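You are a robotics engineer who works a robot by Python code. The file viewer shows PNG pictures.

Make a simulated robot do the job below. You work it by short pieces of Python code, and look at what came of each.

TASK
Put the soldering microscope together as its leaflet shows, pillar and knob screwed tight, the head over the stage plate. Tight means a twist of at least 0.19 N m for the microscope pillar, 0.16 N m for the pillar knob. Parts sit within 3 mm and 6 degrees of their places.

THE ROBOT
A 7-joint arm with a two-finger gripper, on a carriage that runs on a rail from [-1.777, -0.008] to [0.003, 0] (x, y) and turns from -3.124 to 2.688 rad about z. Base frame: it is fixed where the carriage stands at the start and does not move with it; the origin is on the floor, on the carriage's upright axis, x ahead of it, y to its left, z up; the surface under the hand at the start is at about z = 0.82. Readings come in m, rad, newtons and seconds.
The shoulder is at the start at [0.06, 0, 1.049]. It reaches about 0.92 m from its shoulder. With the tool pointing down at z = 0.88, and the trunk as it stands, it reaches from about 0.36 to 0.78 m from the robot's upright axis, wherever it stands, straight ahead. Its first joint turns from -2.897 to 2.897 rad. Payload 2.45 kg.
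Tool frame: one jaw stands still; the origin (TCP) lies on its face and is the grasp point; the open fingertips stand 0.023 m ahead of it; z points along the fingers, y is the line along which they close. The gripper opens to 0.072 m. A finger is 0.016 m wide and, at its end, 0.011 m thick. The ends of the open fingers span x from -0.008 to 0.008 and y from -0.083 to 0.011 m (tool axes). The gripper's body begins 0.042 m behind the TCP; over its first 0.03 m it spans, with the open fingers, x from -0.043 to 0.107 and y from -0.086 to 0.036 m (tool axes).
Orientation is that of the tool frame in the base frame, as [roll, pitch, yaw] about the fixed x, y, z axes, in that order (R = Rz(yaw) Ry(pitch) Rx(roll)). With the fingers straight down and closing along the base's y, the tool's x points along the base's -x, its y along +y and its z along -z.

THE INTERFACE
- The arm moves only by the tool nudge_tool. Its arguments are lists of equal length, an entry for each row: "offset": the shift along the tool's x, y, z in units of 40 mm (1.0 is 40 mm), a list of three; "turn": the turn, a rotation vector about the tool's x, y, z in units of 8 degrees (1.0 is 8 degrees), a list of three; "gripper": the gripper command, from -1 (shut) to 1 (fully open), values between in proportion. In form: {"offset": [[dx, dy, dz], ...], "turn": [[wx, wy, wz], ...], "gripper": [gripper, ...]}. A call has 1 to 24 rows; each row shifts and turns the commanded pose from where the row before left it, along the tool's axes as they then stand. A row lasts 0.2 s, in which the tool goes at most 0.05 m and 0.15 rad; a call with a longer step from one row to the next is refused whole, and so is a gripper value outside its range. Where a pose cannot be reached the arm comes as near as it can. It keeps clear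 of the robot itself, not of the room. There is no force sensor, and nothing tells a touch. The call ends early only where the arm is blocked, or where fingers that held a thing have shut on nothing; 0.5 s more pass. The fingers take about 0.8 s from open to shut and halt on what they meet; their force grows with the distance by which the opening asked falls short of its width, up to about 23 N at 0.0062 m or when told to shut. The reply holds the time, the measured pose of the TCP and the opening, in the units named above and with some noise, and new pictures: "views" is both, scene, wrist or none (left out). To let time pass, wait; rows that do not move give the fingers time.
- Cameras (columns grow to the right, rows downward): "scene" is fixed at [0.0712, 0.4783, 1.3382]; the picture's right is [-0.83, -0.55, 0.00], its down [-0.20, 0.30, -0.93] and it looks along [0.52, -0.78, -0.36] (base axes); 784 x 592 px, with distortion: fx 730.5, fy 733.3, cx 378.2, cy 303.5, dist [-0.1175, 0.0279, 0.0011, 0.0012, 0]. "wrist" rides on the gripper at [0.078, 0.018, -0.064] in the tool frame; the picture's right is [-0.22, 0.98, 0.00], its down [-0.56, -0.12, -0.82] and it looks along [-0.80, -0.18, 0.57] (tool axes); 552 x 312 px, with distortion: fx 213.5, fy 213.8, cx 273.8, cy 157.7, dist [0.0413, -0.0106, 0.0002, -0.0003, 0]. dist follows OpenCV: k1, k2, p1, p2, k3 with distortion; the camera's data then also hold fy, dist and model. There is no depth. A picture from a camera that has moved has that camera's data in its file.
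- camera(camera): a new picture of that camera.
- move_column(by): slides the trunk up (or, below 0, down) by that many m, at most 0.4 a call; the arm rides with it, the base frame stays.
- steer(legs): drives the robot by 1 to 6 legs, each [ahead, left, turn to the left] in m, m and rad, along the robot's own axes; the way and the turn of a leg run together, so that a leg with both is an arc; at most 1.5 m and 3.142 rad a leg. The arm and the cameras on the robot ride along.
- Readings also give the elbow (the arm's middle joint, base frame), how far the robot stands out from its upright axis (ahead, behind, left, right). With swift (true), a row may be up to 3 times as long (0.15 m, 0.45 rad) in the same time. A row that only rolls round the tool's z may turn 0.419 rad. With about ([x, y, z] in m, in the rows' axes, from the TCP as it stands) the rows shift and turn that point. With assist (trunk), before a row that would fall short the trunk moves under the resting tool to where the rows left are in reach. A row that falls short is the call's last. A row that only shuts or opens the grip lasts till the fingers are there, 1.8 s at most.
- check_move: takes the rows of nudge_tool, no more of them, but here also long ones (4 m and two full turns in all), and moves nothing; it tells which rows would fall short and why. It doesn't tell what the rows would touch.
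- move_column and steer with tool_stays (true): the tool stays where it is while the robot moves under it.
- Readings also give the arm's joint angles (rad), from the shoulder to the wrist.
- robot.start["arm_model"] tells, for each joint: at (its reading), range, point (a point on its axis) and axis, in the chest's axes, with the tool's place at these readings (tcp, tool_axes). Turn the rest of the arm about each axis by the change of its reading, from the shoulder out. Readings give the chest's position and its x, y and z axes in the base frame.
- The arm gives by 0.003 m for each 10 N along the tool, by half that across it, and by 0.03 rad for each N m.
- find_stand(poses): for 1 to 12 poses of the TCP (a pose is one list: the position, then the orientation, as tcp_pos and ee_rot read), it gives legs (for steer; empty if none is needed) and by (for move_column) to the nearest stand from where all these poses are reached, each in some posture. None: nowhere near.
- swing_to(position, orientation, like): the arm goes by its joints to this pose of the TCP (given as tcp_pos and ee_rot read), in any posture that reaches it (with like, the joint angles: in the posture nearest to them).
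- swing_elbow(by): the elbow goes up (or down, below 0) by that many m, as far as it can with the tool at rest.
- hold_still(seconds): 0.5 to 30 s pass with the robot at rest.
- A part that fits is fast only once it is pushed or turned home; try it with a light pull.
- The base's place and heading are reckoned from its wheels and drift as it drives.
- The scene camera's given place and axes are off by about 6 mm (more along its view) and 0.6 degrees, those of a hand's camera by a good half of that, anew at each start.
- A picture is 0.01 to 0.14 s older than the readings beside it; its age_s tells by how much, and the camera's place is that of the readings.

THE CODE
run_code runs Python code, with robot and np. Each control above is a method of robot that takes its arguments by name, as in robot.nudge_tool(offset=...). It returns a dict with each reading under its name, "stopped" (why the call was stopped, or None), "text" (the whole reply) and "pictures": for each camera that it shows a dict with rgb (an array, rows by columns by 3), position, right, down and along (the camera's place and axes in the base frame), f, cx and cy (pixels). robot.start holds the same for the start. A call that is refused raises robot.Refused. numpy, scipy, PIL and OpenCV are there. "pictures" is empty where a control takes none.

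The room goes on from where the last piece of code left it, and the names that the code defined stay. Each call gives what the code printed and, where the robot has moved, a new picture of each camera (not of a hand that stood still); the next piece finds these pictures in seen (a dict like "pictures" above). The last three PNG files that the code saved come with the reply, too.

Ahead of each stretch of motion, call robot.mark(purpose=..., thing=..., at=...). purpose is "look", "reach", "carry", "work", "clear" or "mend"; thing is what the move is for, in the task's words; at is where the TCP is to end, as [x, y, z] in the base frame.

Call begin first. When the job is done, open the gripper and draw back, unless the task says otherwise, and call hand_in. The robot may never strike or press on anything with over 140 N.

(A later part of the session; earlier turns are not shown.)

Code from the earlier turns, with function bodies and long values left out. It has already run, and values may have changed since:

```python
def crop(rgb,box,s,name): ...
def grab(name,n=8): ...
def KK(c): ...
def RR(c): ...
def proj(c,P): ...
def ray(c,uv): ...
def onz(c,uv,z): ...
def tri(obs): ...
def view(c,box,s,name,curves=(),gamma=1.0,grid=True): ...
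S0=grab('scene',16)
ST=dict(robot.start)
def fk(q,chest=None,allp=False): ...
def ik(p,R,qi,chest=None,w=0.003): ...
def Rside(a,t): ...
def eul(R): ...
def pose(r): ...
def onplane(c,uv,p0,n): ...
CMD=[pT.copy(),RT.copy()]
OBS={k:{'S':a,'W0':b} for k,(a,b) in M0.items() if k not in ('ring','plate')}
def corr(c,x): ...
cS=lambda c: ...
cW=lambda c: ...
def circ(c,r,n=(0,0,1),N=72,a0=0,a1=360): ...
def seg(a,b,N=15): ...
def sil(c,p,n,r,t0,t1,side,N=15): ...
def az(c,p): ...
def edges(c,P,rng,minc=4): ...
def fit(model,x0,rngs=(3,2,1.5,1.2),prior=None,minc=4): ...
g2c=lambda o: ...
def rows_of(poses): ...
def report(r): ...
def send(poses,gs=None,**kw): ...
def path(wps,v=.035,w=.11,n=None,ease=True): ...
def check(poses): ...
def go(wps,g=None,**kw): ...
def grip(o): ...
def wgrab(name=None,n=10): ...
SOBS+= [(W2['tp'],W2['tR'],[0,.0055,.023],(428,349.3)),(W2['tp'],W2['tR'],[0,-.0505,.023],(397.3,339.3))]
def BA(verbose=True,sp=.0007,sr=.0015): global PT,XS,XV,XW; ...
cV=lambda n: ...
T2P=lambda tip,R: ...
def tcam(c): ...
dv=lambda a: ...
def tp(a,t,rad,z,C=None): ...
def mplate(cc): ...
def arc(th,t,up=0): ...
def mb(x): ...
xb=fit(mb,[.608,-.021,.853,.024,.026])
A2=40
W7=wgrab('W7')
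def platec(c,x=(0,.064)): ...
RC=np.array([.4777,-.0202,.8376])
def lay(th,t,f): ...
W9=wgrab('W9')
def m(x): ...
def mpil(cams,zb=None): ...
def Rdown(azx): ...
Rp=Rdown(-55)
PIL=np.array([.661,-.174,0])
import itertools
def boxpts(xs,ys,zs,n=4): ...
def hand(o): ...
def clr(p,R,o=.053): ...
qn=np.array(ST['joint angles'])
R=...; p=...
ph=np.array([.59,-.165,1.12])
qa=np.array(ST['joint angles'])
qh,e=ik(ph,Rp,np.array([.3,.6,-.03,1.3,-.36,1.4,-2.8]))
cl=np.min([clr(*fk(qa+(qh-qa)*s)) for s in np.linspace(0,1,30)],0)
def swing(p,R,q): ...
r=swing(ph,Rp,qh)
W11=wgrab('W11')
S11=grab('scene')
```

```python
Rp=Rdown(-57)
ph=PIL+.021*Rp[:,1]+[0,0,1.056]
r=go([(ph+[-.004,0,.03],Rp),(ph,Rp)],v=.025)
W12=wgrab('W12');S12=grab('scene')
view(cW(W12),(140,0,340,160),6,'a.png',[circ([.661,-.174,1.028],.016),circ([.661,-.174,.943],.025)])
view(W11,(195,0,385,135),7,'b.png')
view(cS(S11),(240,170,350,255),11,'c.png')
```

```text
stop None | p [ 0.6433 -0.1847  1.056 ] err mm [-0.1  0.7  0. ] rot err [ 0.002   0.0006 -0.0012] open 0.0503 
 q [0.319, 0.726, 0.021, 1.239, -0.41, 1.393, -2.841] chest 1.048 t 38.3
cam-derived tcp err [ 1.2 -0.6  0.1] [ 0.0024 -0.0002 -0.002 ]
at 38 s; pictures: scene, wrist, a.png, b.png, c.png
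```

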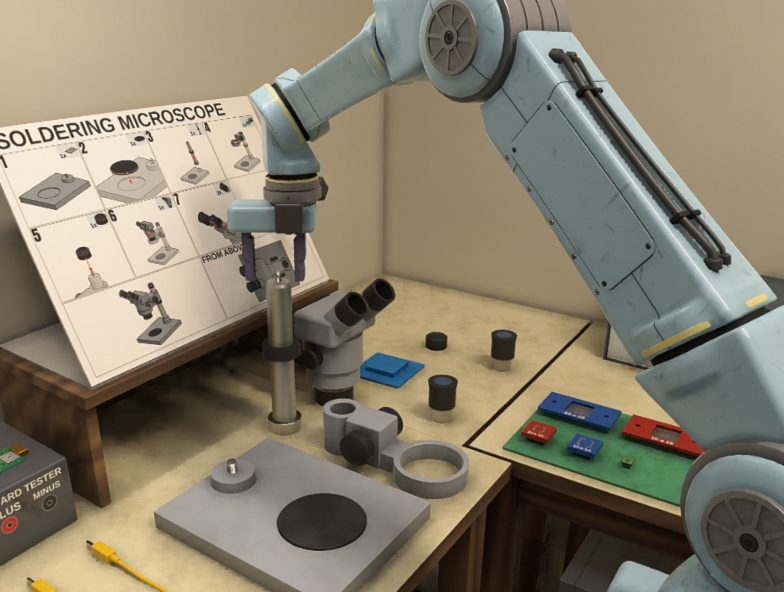

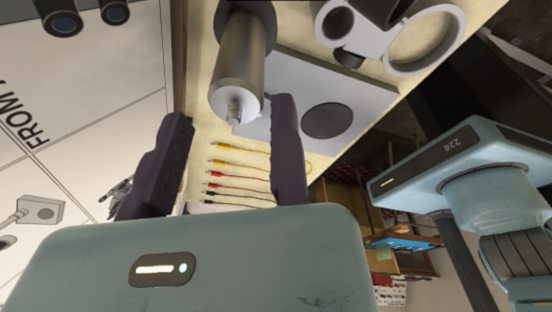

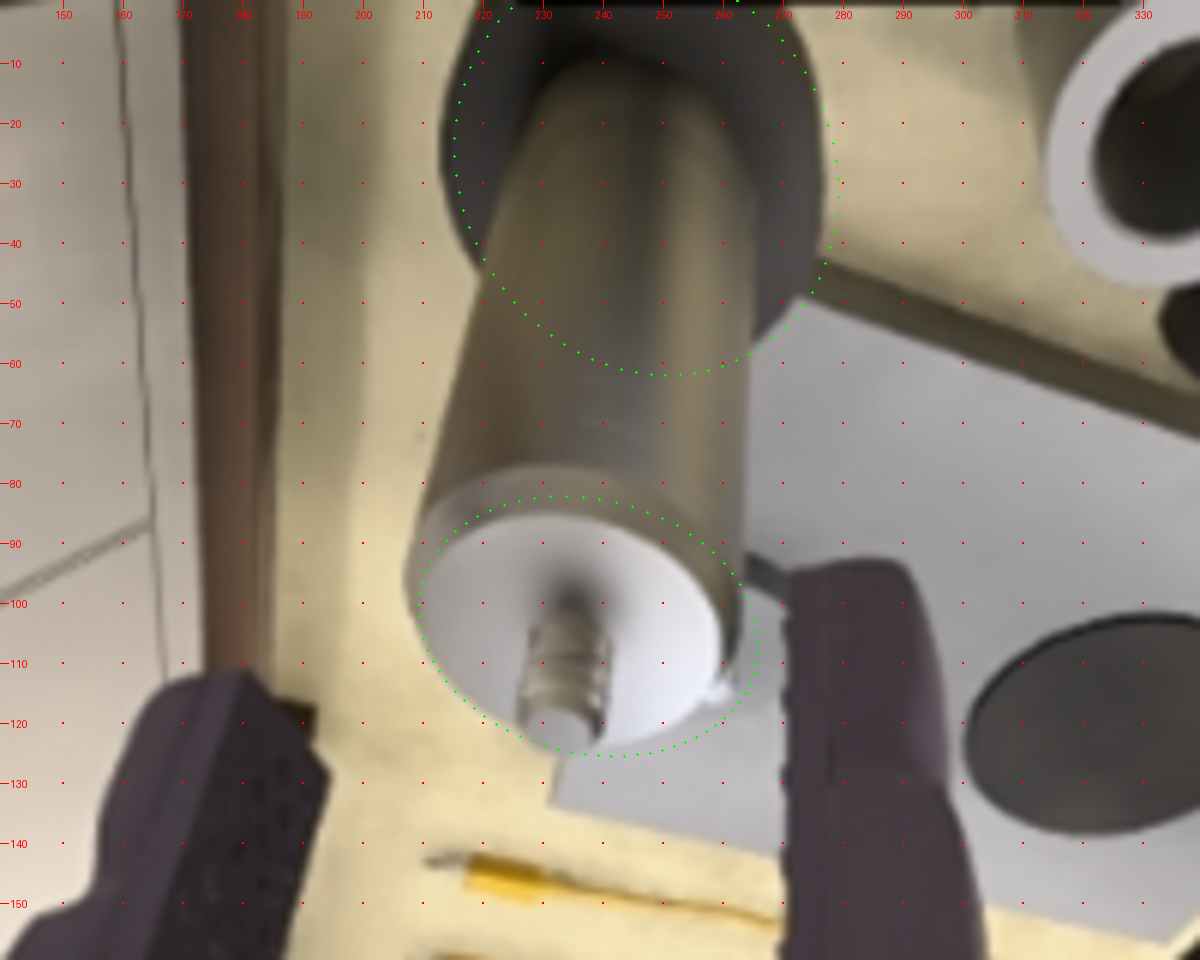

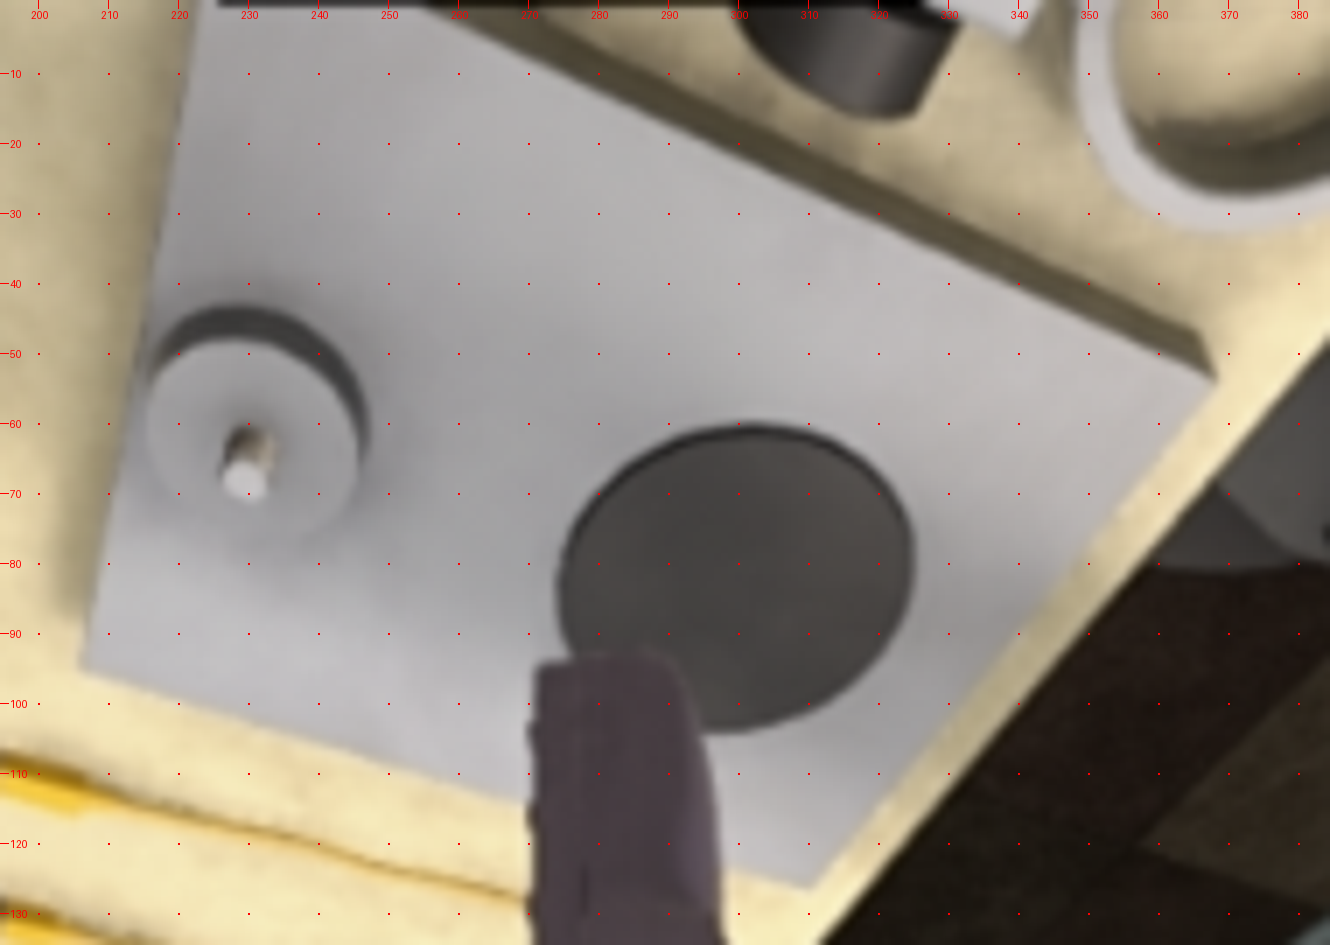

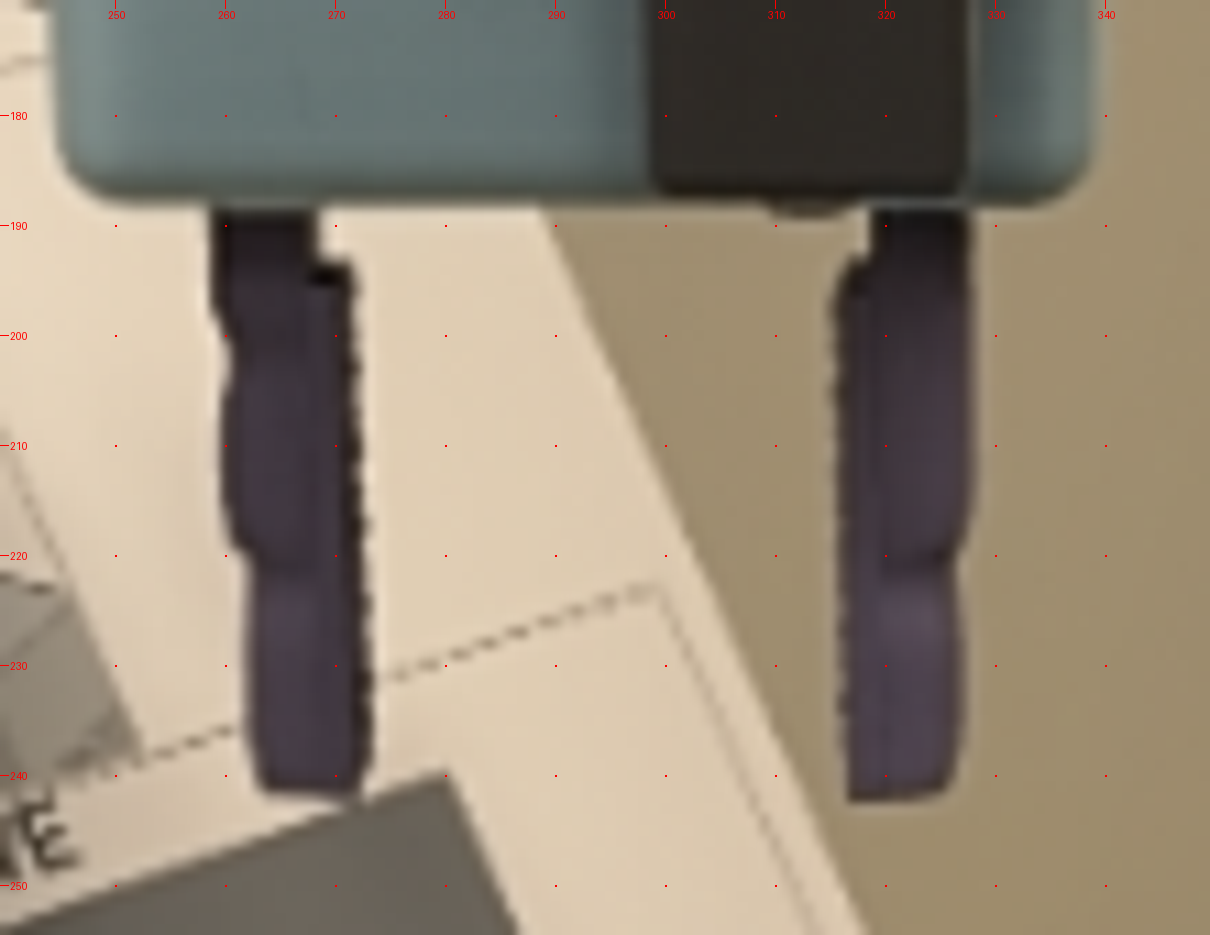

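```python
view(W12,(295,0,480,170),7,'a.png')
view(W7,(300,115,360,165),10,'b.png')
view(W9,(400,0,460,60),10,'c.png')
```

```text
at 38 s; pictures: a.png, b.png, c.png
```

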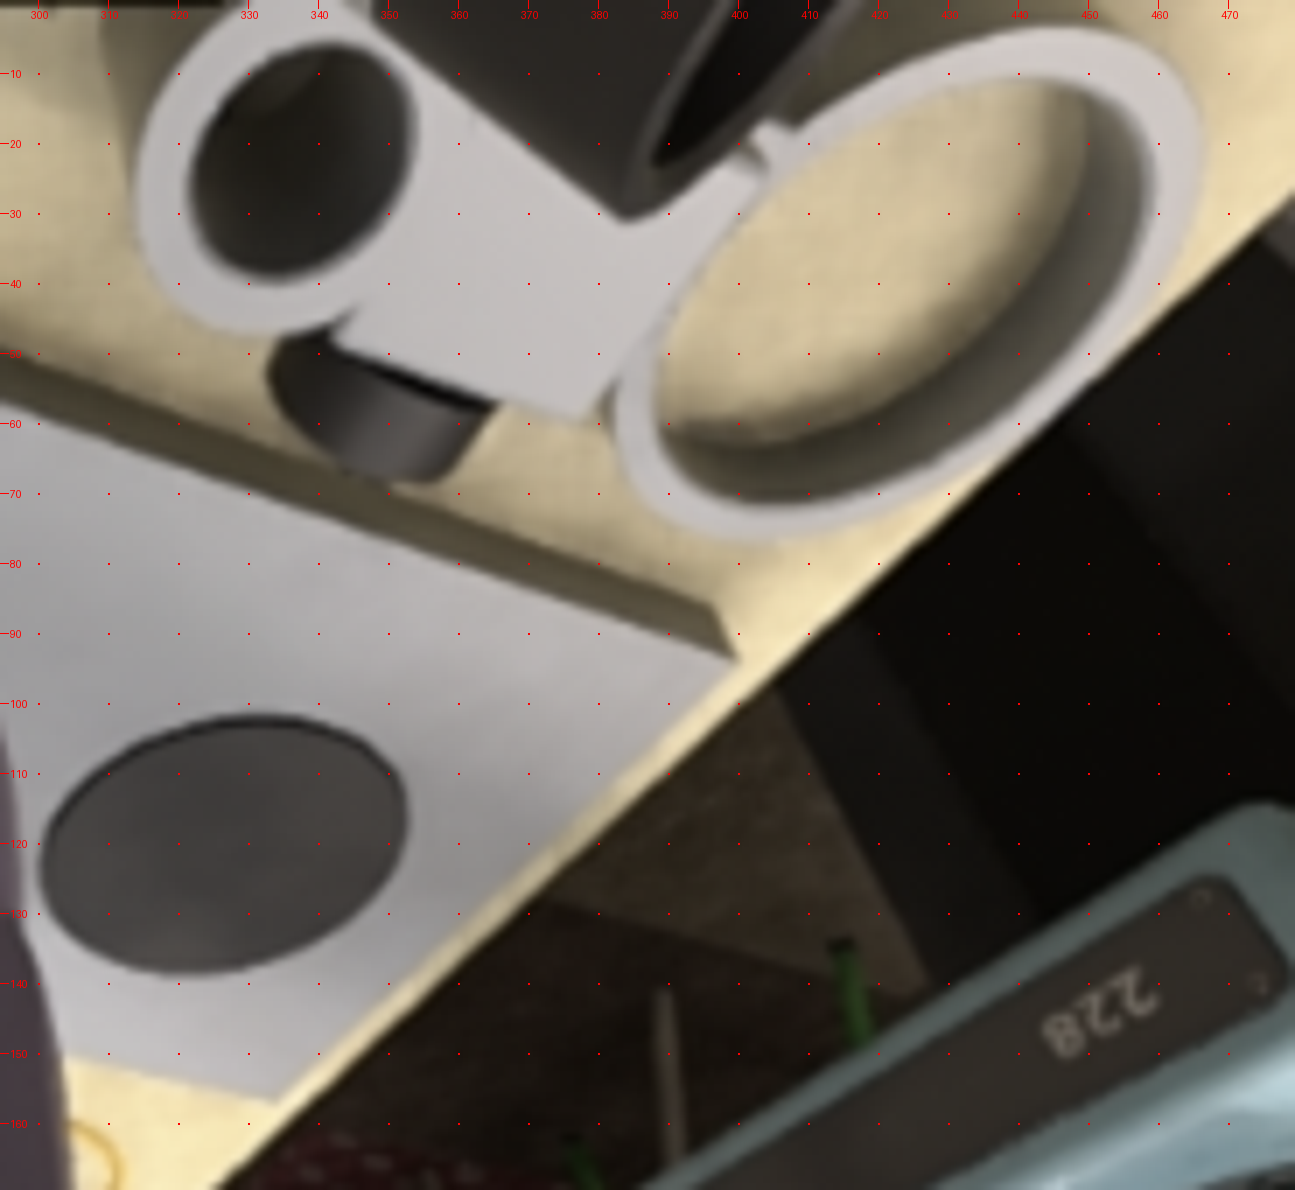

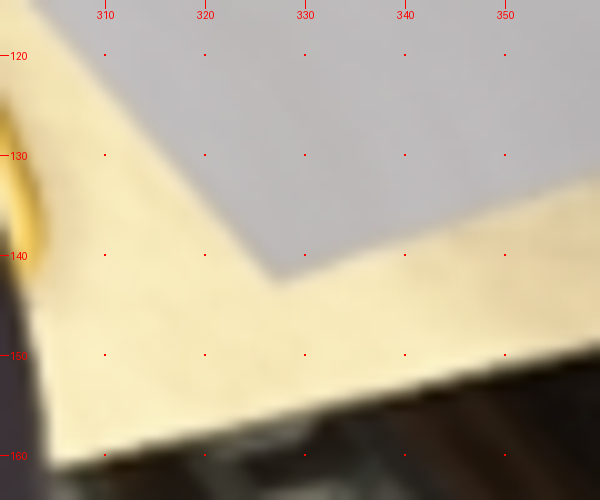

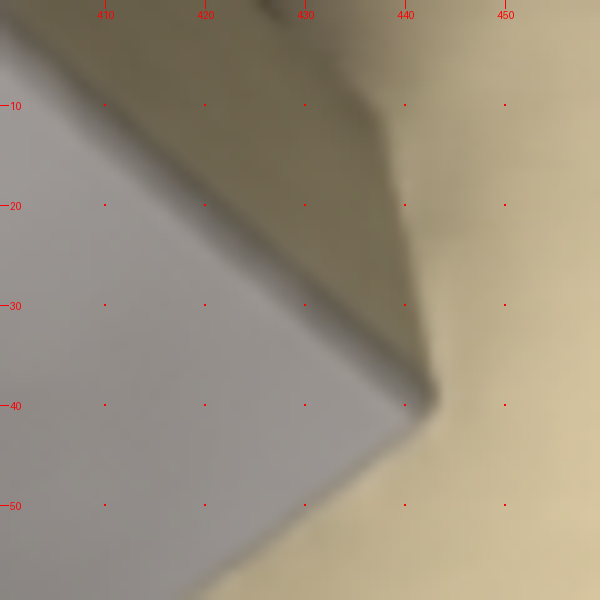

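```python
OBS['baseA'].update({'W11':(368.5,54),'W12':(400.2,94),'W9':(443.3,40)})
OBS['baseAb'].update({'W11':(365.8,46.5),'W12':(396.3,85.8),'W9':(437.8,10.5)})
OBS['baseC'].update({'W11':(205.6,95),'W12':(230.8,133.7)})
OBS['baseD']={'W11':(310.5,126.7),'W12':(333.8,157.2),'W7':(327.2,143.2),'W8':(233.8,192.7),'W9':(256.3,179.8)}
OBS['stud']['W11']=(229.3,68.2);OBS['bore']['W12']=(337.3,24);OBS['blk1']['W12']=(377.8,60.7)
OBS['ptop']['W12']=(232,121.3)
SOBS+=[(W11['tp'],W11['tR'],[0,.0055,.023],(321.2,242)),(W11['tp'],W11['tR'],[0,-.0558,.023],(267.9,241.5))]
BA(['baseA','baseAb','baseB','baseC','baseD','stud','ptop','bore','tubeL','tubeR','ep1'])
Sc=cS(S0);W12c=cV('W12');W11c=cV('W11')
def m(x):
    p=np.array([x[0],x[1],0]);cc=W12c;a=az(cc,p)
    return [(cc,sil(cc,p,[0,0,1],x[2],.975,1.02,1)),(cc,sil(cc,p,[0,0,1],x[2],.975,1.02,-1)),(cc,circ(p+[0,0,x[3]],x[4],N=40,a0=a-150,a1=a+150)),(cc,circ(p+[0,0,x[5]],x[6],N=20,a0=a+60,a1=a+120)),(cc,circ(p+[0,0,x[5]],x[6],N=20,a0=a-120,a1=a-60)),(Sc,sil(Sc,p,[0,0,1],x[2],.85,.91,1)),(Sc,sil(Sc,p,[0,0,1],x[2],.85,.91,-1))]
xq=fit(m,[.662,-.174,.016,1.028,.014,.943,.025],prior=lambda x:np.array([(x[3]-1.028)/.0005]))
view(W12c,(190,0,300,140),8,'a.png',[P for c,P in m(xq) if c is W12c])
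xb=fit(mb,[.608,-.021,.853,.024,.026])
print(W12['tp']-CMD[0])
```

```text
XS [-0.0001 -0.0006  0.0058  0.0022  0.0036  0.0098] [0.0019 0.002  0.0015 0.0019 0.0019 0.0014]
XW [-0.0002  0.0023 -0.0018  0.0074 -0.0012 -0.0002] [0.0004 0.0003 0.0005 0.0014 0.0016 0.0015]
{'S': (0.18, []), 'W0': (0.27, [('stud', array([0.2, 0.8])), ('ptop', array([-0.,  1.]))]), 'W1': (0.11, []), 'W2': (0.08, []), 'W6': (0.19, []), 'W7': (0.22, []), 'W8': (0.43, []), 'W9': (0.24, []), 'W11': (0.23, []), 'W12': (0.31, [('baseD', array([ 0.9, -0. ]))]), 'T': [[-0.2, -0.7], [0.9, 0.9], [-1.9, 0.0], [-0.0, -0.6], [1.1, 0.7]], 'ST': [[0.1, 0.0], [0.6, -0.1], [-1.1, 0.4], [0.0, 0.3], [-0.3, -0.9], [0.4, -0.5]]}
{'W0': array([-0.0001,  0.0002, -0.0002, -0.    , -0.0002,  0.0001]), 'W1': array([-0.    ,  0.0004, -0.0007,  0.    ,  0.0008, -0.0002]), 'W2': array([-0.0008, -0.0003, -0.    , -0.0002,  0.0004,  0.0002]), 'W6': array([ 0.0002,  0.0001,  0.0003, -0.0001,  0.0002, -0.0001]), 'W7': array([-0.0014,  0.0003,  0.0003,  0.0004,  0.0013, -0.    ]), 'W8': array([ 0.0368, -0.0165,  0.0005, -0.0018, -0.0018, -0.    ]), 'W9': array([-0.0009,  0.0009, -0.001 ,  0.0009,  0.0011, -0.0002]), 'W11': array([ 0.0004,  0.    , -0.    ,  0.    , -0.0007, -0.0002]), 'W12': array([ 0.0006, -0.0002,  0.0002,  0.0007, -0.0012,  0.0002])}
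baseA [ 0.3991 -0.1169  0.841 ] [0.0006 0.0005 0.0006]
baseAb [ 0.3997 -0.1172  0.8204] [0.0006 0.0005 0.0007]
baseB [ 0.6373 -0.1158  0.8413] [0.0006 0.0007 0.0006]
baseC [0.637  0.073  0.8413] [0.0007 0.0008 0.0007]
stud [ 0.6078 -0.0214  0.867 ] [0.0006 0.0007 0.0007]
bore [ 0.5688 -0.182   0.875 ] [0.0005 0.0006 0.0006]
ep1 [ 0.4991 -0.3181  0.8773] [0.0007 0.0008 0.0007]
tubeL [ 0.5912 -0.2451  0.9925] [0.0007 0.0008 0.0006]
tubeR [ 0.5914 -0.3096  0.9918] [0.0008 0.0008 0.0006]
ptop [ 0.6625 -0.1755  1.0415] [0.0005 0.0007 0.0005]
baseD [0.4016 0.0646 0.847 ] [0.001  0.0021 0.0015]
fit [ 0.6619 -0.1739  0.016   1.0281  0.0142  0.9436  0.0251] | rms [(14, 0.16), (13, 0.19), (38, 0.2), (20, 0.23), (19, 0.31), (14, 0.24), (13, 0.24)]
fit [ 0.6093 -0.0224  0.8525  0.025   0.0268] | rms [(29, 0.1), (30, 0.11), (10, 0.08)]
[0.0006 0.0001 0.    ]
at 38 s; pictures: a.png
```

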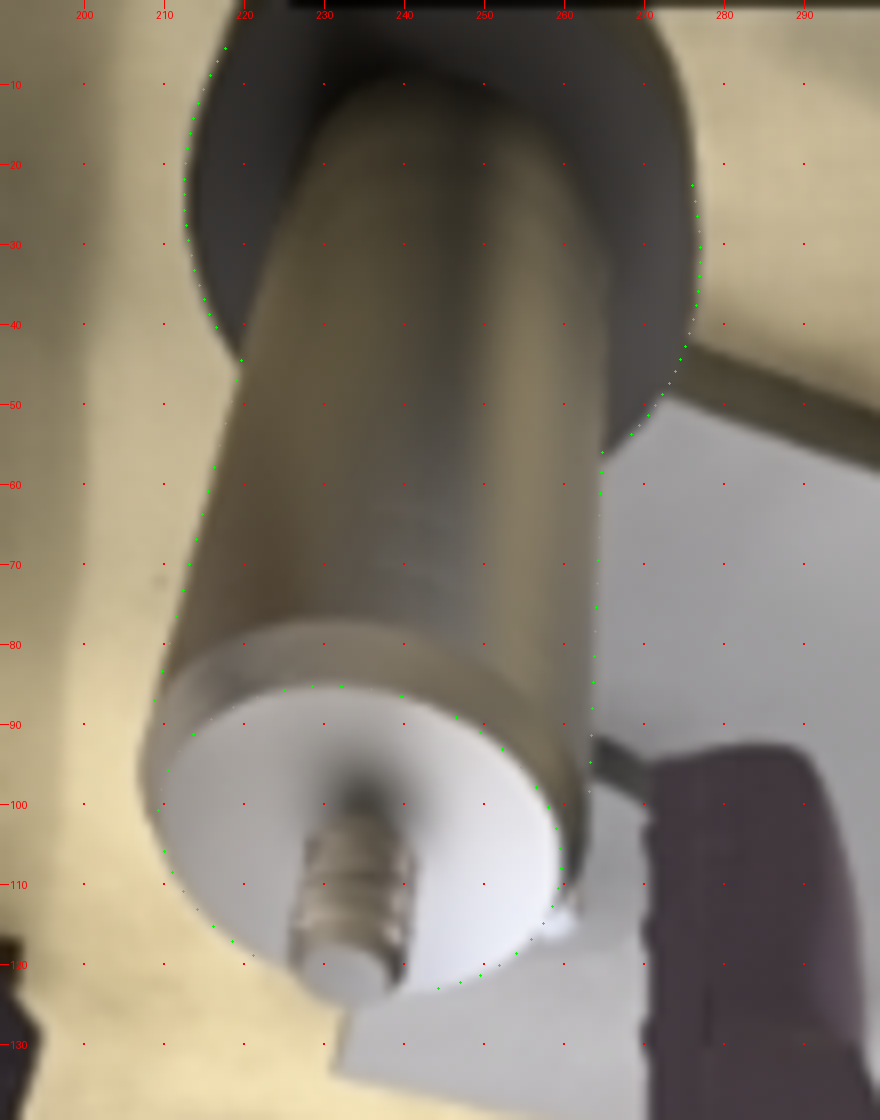

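```python
OBS['baseD']['W8']=(236.1,191.9);OBS['baseD']['W9']=(256.6,179.5)
del OBS['ptop']['W0']
BA(['baseA','baseAb','baseB','baseC','baseD','stud','ptop','bore','tubeL','tubeR','ep1'])
Sc=cS(S0);W12c=cV('W12');W11c=cV('W11')
xq=fit(m,[.662,-.174,.016,1.028,.014,.943,.025],prior=lambda x:np.array([(x[3]-1.0285)/.0005]))
ZB=np.mean([PT[k][2] for k in ('baseA','baseB','baseC')])
def mb(x):
    c=np.array([x[0],x[1],x[2]]);a=az(Sc,c);b=np.array([x[0],x[1],ZB])
    return [(Sc,circ(c,x[3],a0=a-85,a1=a+70,N=30)),(Sc,circ(b,x[4],a0=a-70,a1=a+70,N=30)),(Sc,circ(c,x[3],a0=a-150,a1=a-100,N=10))]
xb=fit(mb,[.608,-.021,.853,.024,.026])
W12c=cW(W12)
xq2=fit(lambda x:m(x)[:5],xq,prior=lambda x:np.array([(x[3]-xq[3])/.0005,(x[2]-.016)/.00005]))
```

```text
XS [ 0.0002 -0.0009  0.0054  0.0025  0.0039  0.0097] [0.0019 0.002  0.0015 0.0019 0.002  0.0014]
XW [-0.0002  0.0023 -0.0019  0.0072 -0.0012 -0.0002] [0.0004 0.0004 0.0005 0.0015 0.0016 0.0015]
{'S': (0.18, []), 'W0': (0.24, [('stud', array([0.2, 0.9]))]), 'W1': (0.11, []), 'W2': (0.08, []), 'W6': (0.19, []), 'W7': (0.21, []), 'W8': (0.44, []), 'W9': (0.25, []), 'W11': (0.22, []), 'W12': (0.29, [('baseD', array([ 0.9, -0.1]))]), 'T': [[-0.1, -0.7], [0.9, 0.9], [-2.0, 0.0], [-0.0, -0.6], [1.1, 0.7]], 'ST': [[0.1, -0.0], [0.6, -0.1], [-1.1, 0.3], [0.0, 0.3], [-0.4, -0.8], [0.4, -0.4]]}
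{'W0': array([-0.0001,  0.0001, -0.0001,  0.    , -0.0001,  0.0002]), 'W1': array([ 0.    ,  0.0005, -0.0007,  0.    ,  0.0008, -0.0003]), 'W2': array([-0.0008, -0.0003, -0.    , -0.0002,  0.0004,  0.0002]), 'W6': array([ 0.0002,  0.0001,  0.0003, -0.0001,  0.0002, -0.0001]), 'W7': array([-0.0013,  0.0003,  0.0003,  0.0004,  0.0012, -0.    ]), 'W8': array([ 0.0349, -0.0159,  0.0005, -0.0018, -0.0018, -0.    ]), 'W9': array([-0.0009,  0.001 , -0.0011,  0.001 ,  0.0011, -0.0002]), 'W11': array([ 0.0004,  0.0001, -0.0001,  0.0001, -0.0007, -0.0002]), 'W12': array([ 0.0005, -0.0001,  0.0002,  0.0006, -0.0012,  0.0002])}
baseA [ 0.399  -0.1169  0.8409] [0.0006 0.0005 0.0006]
baseAb [ 0.3996 -0.1172  0.8204] [0.0006 0.0005 0.0007]
baseB [ 0.6373 -0.1157  0.8412] [0.0006 0.0008 0.0006]
baseC [0.6371 0.0731 0.8412] [0.0007 0.0008 0.0007]
stud [ 0.6078 -0.0214  0.8669] [0.0006 0.0007 0.0007]
bore [ 0.5688 -0.182   0.8749] [0.0005 0.0006 0.0006]
ep1 [ 0.499  -0.3181  0.8773] [0.0007 0.0008 0.0007]
tubeL [ 0.5912 -0.2451  0.9925] [0.0007 0.0008 0.0006]
tubeR [ 0.5913 -0.3096  0.9918] [0.0008 0.0008 0.0006]
ptop [ 0.6626 -0.1757  1.0419] [0.0005 0.0007 0.0005]
baseD [0.4012 0.0653 0.8464] [0.001  0.0021 0.0015]
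fit [ 0.662  -0.1741  0.016   1.0285  0.0141  0.944   0.025 ] | rms [(14, 0.15), (14, 0.22), (38, 0.18), (20, 0.23), (19, 0.3), (14, 0.21), (13, 0.25)]
fit [ 0.6084 -0.0215  0.8532  0.025   0.0269] | rms [(29, 0.1), (30, 0.11), (10, 0.08)]
fit [ 0.6627 -0.1738  0.016   1.0285  0.0142  0.9438  0.0251] | rms [(14, 0.14), (13, 0.2), (38, 0.19), (20, 0.21), (19, 0.26)]
at 38 s; pictures: none, as the robot has not moved
```

```python
del OBS['baseD']['W8']
BA(['baseA','baseAb','baseB','baseC','baseD','stud','ptop','bore','tubeL','tubeR','ep1'])
Sc=cS(S0);W12c=cV('W12');W11c=cV('W11')
xq=fit(m,[.662,-.174,.016,1.028,.014,.943,.025],prior=lambda x:np.array([(x[3]-1.0285)/.0005]))
ZB=np.mean([PT[k][2] for k in ('baseA','baseB','baseC')]);xb=fit(mb,[.608,-.021,.853,.024,.026])
PIL=np.array([.6620,-.1741,0])
pg=PIL+.0162*Rp[:,1]+[0,0,1.012]
r=send([(PIL+.020*Rp[:,1]+[0,0,1.045],Rp),(PIL+.0195*Rp[:,1]+[0,0,1.025],Rp),(PIL+.018*Rp[:,1]+[0,0,1.014],Rp),(pg,Rp),(pg,Rp)],[.05,.046,.04,.04,0])
W13=wgrab('W13');S13=grab('scene')
view(cW(W13),(150,0,340,220),5,'a.png',[circ([.662,-.1741,1.0285],.0142),circ([.662,-.1741,.944],.025)])
view(cS(S13),(235,230,335,440),6,'b.png',[circ([.662,-.1741,.8205],.022),circ([.662,-.1741,.944],.025)])
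```

```text
XS [-0.0006 -0.0011  0.0057  0.0027  0.0032  0.0095] [0.0019 0.002  0.0015 0.0019 0.0019 0.0014]
XW [-0.0001  0.0024 -0.0018  0.0068 -0.0006 -0.0008] [0.0004 0.0003 0.0005 0.0015 0.0015 0.0015]
{'S': (0.17, []), 'W0': (0.24, [('stud', array([0.3, 0.9]))]), 'W1': (0.1, []), 'W2': (0.08, []), 'W6': (0.19, []), 'W7': (0.03, []), 'W9': (0.05, []), 'W11': (0.21, []), 'W12': (0.19, []), 'T': [[-0.1, -0.7], [0.9, 0.9], [-2.0, -0.1], [-0.0, -0.6], [1.1, 0.6]], 'ST': [[0.1, -0.0], [0.6, -0.1], [-1.1, 0.3], [0.0, 0.3], [-0.3, -0.8], [0.5, -0.4]]}
{'W0': array([ 0.0001,  0.0002, -0.0001,  0.0001, -0.0003,  0.0002]), 'W1': array([ 0.    ,  0.0004, -0.0008, -0.    ,  0.0007, -0.0001]), 'W2': array([-0.0008, -0.0003, -0.    , -0.0002,  0.0004,  0.0002]), 'W6': array([ 0.0002, -0.    ,  0.0003, -0.0002,  0.0003, -0.0001]), 'W7': array([-0.0001,  0.0001,  0.    ,  0.0001,  0.0001, -0.    ]), 'W9': array([-0.0002, -0.    ,  0.0003,  0.    ,  0.    ,  0.    ]), 'W11': array([ 0.0003,  0.0001, -0.0002,  0.0002, -0.0003, -0.0003]), 'W12': array([ 0.0004, -0.0002,  0.    ,  0.0003, -0.0008,  0.0001])}
baseA [ 0.3993 -0.1169  0.8409] [0.0006 0.0005 0.0006]
baseAb [ 0.3999 -0.1173  0.8204] [0.0005 0.0005 0.0007]
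baseB [ 0.6376 -0.1159  0.8412] [0.0006 0.0008 0.0006]
baseC [0.6376 0.0729 0.8412] [0.0007 0.0008 0.0007]
stud [ 0.6082 -0.0215  0.867 ] [0.0006 0.0007 0.0007]
bore [ 0.5691 -0.1821  0.8749] [0.0005 0.0006 0.0006]
ep1 [ 0.4992 -0.3181  0.8773] [0.0007 0.0008 0.0007]
tubeL [ 0.5914 -0.2453  0.9924] [0.0007 0.0008 0.0006]
tubeR [ 0.5915 -0.3097  0.9917] [0.0008 0.0008 0.0006]
ptop [ 0.6628 -0.1758  1.0419] [0.0005 0.0007 0.0005]
baseD [0.3987 0.0714 0.8413] [0.0009 0.0017 0.0012]
fit [ 0.6622 -0.1742  0.016   1.0285  0.0141  0.9439  0.025 ] | rms [(14, 0.14), (14, 0.22), (38, 0.18), (20, 0.21), (19, 0.28), (14, 0.23), (13, 0.25)]
fit [ 0.6088 -0.0217  0.8532  0.025   0.0268] | rms [(29, 0.11), (30, 0.11), (10, 0.08)]
stop None | p [ 0.6482 -0.1834  1.0123] err mm [-0.2 -0.5  0.3] rot err [-0.0002  0.0003 -0.0042] open 0.0316 
 q [0.316, 0.778, 0.03, 1.279, -0.38, 1.279, -2.784] chest 1.048 t 39.9
cam-derived tcp err [ 1.2  0.6 -1.3] [ 0.0012  0.0012 -0.0049]
at 40 s; pictures: scene, wrist, a.png, b.png
```

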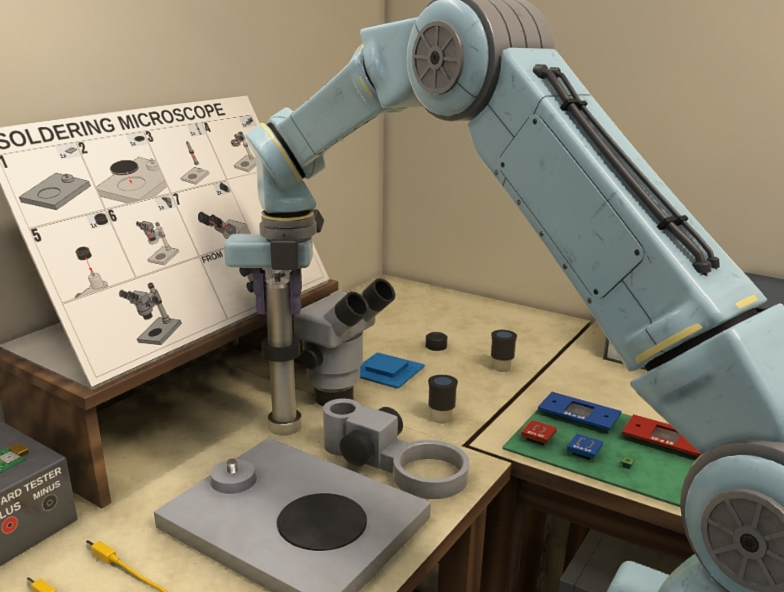

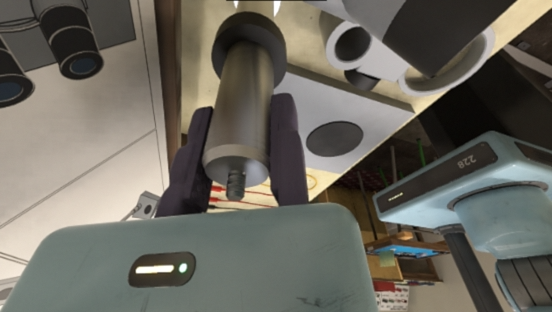

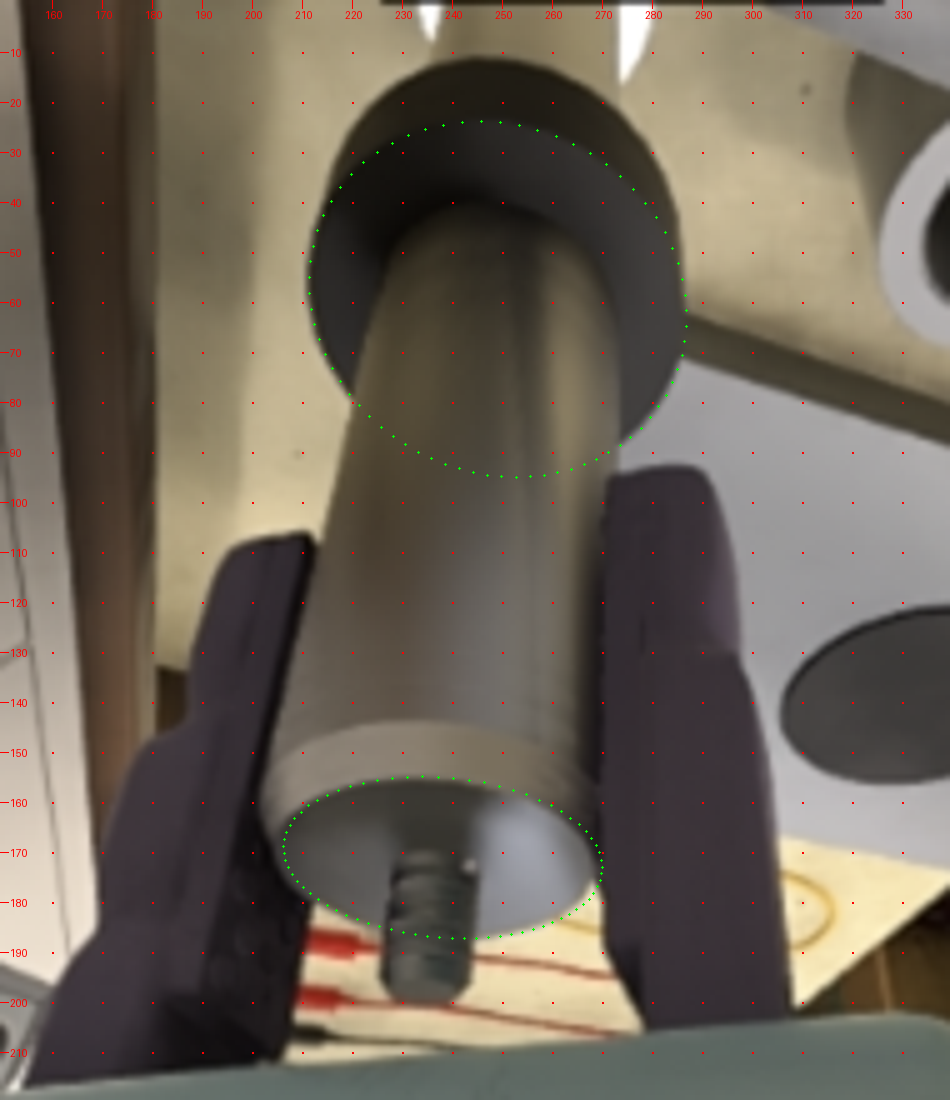

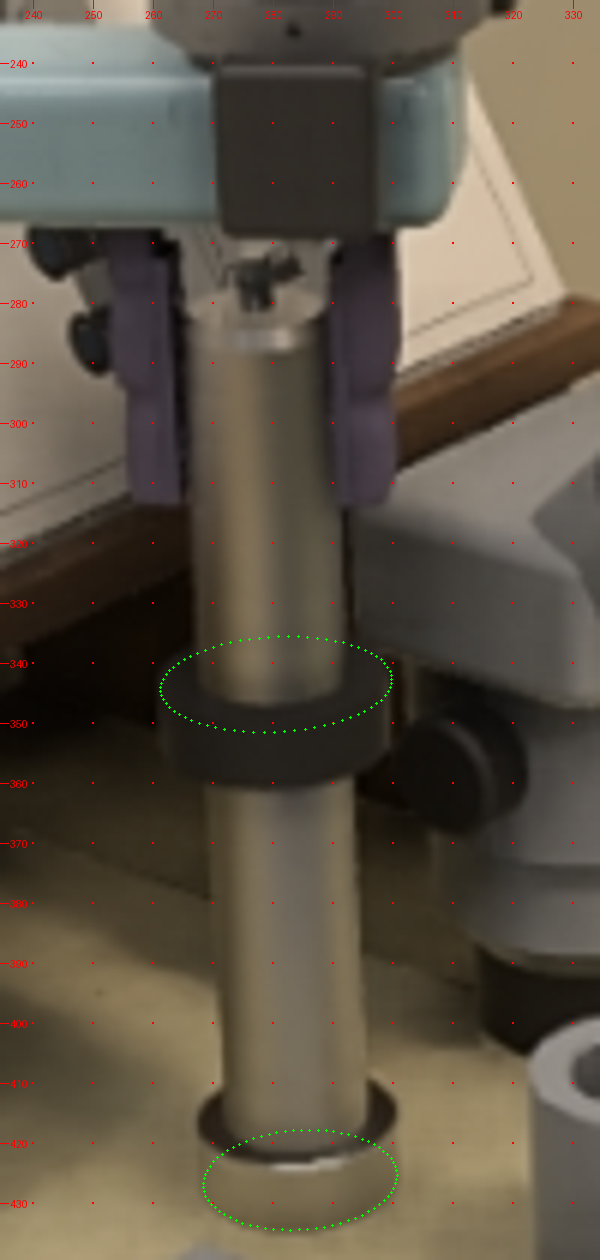

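```python
STUD=np.array([.6086,-.0216,0])
def axp(c,azx,z,rad=.016):
    R=Rdown(azx);return (np.array([c[0],c[1],z])+rad*R[:,1],R)
robot.mark(purpose='carry',thing='microscope pillar',at=axp(STUD,-38,1.055)[0].tolist())
r=go([axp([.659,-.170],-57,1.055),axp([.635,-.10],-48,1.078),axp([.6095,-.025],-38.5,1.074),axp(STUD,-38,1.0635)],v=.024)
W14=wgrab('W14');S14=grab('scene');S14c=cS(S14)
def mfoot(cc):
    def m(x):
        p=np.array(x[:3]);a=az(cc,p);n=np.array([x[3],x[4],1])
        return [(cc,sil(cc,p,n,.016,.025,.095,1)),(cc,sil(cc,p,n,.016,.025,.095,-1)),(cc,circ(p,.0225,n,a0=a-80,a1=a+80,N=30)),(cc,circ(p+n*.1092,.025,n,a0=a-35,a1=a+35,N=15)),(cc,circ(p+n*.1232,.016,n,a0=a-60,a1=a+60,N=15))]
    return m
f0=fit(mfoot(Sc),[.6622,-.1742,.8207,0,0],prior=lambda x:np.array([(x[2]-.8207)/.0001,x[3]/.002,x[4]/.002]))
zz=.8207+W14['tp'][2]-W13['tp'][2]
f1=fit(mfoot(S14c),[STUD[0],STUD[1],zz,0,0],prior=lambda x:np.array([(x[2]-zz)/.0001,x[3]/.002,x[4]/.002]))
view(S14c,(190,340,275,500),8,'a.png',[P for c,P in mfoot(S14c)(f1)])
def mhold(cc):
    def m(x):
        p=np.array(x[:3]);n=np.array([x[3],x[4],1]);
        return [(cc,circ(p,.0141,n,a0=-80,a1=80,N=30)),(cc,circ(p+n*.0846,.025,n,a0=75,a1=120,N=12)),(cc,circ(p+n*.0846,.025,n,a0=-110,a1=-70,N=12)),(cc,circ(p+n*.0986,.025,n,a0=-50,a1=80,N=30)),(cc,sil(cc,p,n,.016,.045,.065,-1))]
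    return m
h0=fit(mhold(tcam(W13)),[0,-.016,-.017,0,0]);h1=fit(mhold(tcam(W14)),h0)
view(tcam(W14),(150,0,340,220),5,'b.png',[P for c,P in mhold(tcam(W14))(h1)])
```

```text
stop None | p [ 0.598  -0.0333  1.0626] err mm [-0.7  0.9 -0.9] rot err [ 0.0033 -0.     -0.0048] open 0.0316 
 q [0.141, 0.541, 0.113, 1.567, -0.4, 1.218, -2.82] chest 1.0479 t 42.4
cam-derived tcp err [ 0.8  0.2 -1.1] [ 0.004  -0.001  -0.0037]
fit [ 0.6612 -0.1732  0.8207  0.0005 -0.001 ] | rms [(15, 0.22), (12, 0.24), (30, 0.21), (15, 0.47), None]
fit [ 0.6098 -0.0207  0.8717  0.0026 -0.0075] | rms [(13, 0.3), (14, 0.21), (28, 0.22), (15, 0.51), None]
fit [ 0.001  -0.0158 -0.0181 -0.0006  0.0032] | rms [(29, 0.24), (10, 0.34), (11, 0.28), (30, 0.21), (14, 0.26)]
fit [ 0.0007 -0.016  -0.0178  0.0024  0.0033] | rms [(29, 0.11), (10, 0.35), (11, 0.26), (30, 0.23), (14, 0.27)]
at 42 s; pictures: scene, wrist, a.png, b.png
```

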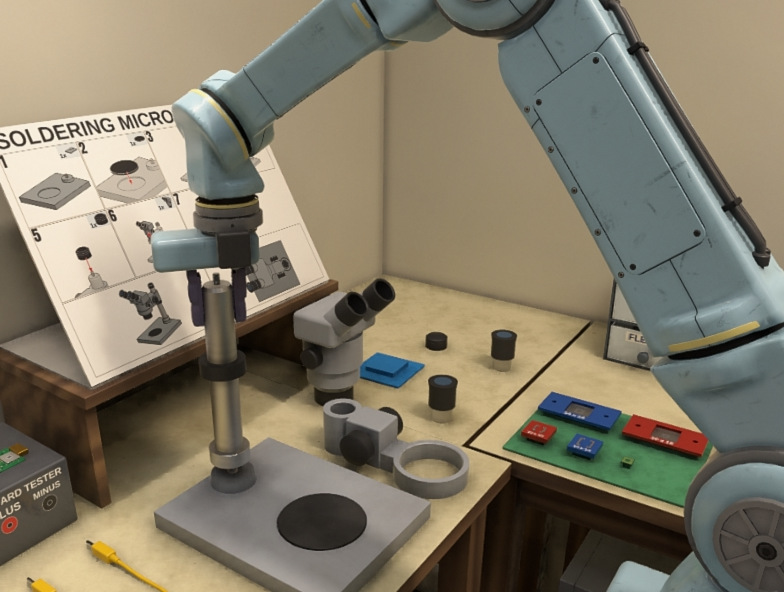

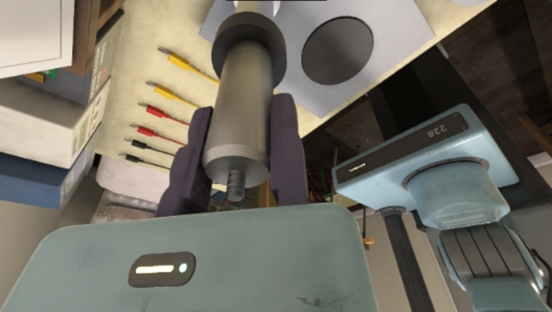

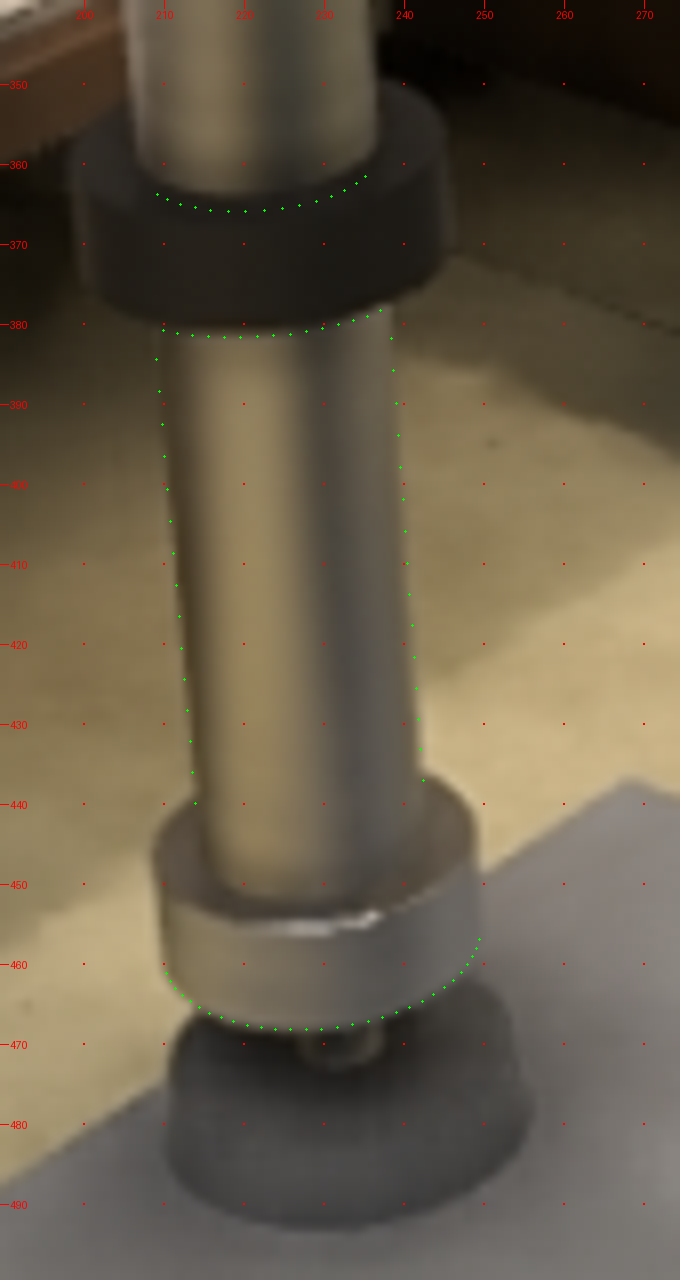

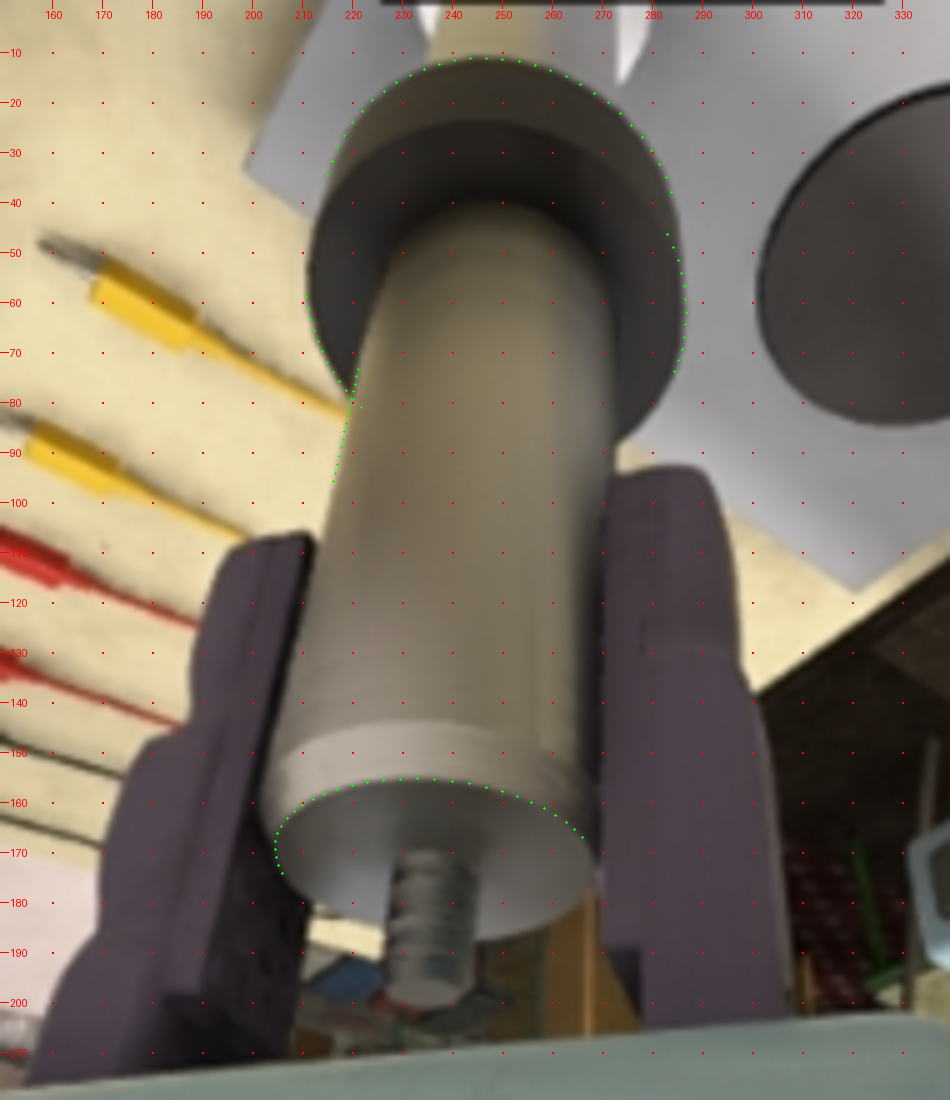

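```python
SC=STUD+[-.0013,-.0005,0]
r=send([axp(SC,-38,1.061),axp(SC,-38,1.057),axp(SC,-38,1.053)])
W15=wgrab();S15=grab('scene');S15c=cS(S15)
def footz(cc,z0):
    def m(x):
        p=np.array([.6088+.68*x[1],-.0217+.73*x[1],x[0]]);a=az(cc,p);n=np.array([.68*x[2],.73*x[2],1])
        return [(cc,sil(cc,p,n,.016,.025,.095,1)),(cc,sil(cc,p,n,.016,.025,.095,-1)),(cc,circ(p+n*.1100,.025,n,a0=a-35,a1=a+35,N=25)),(cc,circ(p+n*.1252,.016,n,a0=a-60,a1=a+60,N=25))]
    x=fit(m,[z0,0,0],rngs=(4,2,1.5,1.2));return x,[P for c,P in m(x)]
footz(S14c,.8717)
x,cv=footz(S15c,W15['tp'][2]-.191)
view(S15c,(190,340,275,500),7,'a.png',cv)
```

```text
stop None | p [ 0.5968 -0.0339  1.0523] err mm [-0.6  0.8 -0.7] rot err [ 0.0023  0.002  -0.0028] open 0.0316 
 q [0.141, 0.55, 0.115, 1.587, -0.393, 1.187, -2.81] chest 1.0478 t 43.3
cam-derived tcp err [ 1.1  1.5 -0.4] [ 0.004   0.001  -0.0028]
fit [ 0.8724  0.0014 -0.0032] | rms [(13, 0.25), (14, 0.25), (25, 0.34), (25, 0.35)]
fit [ 0.8612  0.0003 -0.0019] | rms [(14, 0.38), (14, 0.26), (25, 0.29), (25, 0.33)]
at 43 s; pictures: scene, wrist, a.png
```

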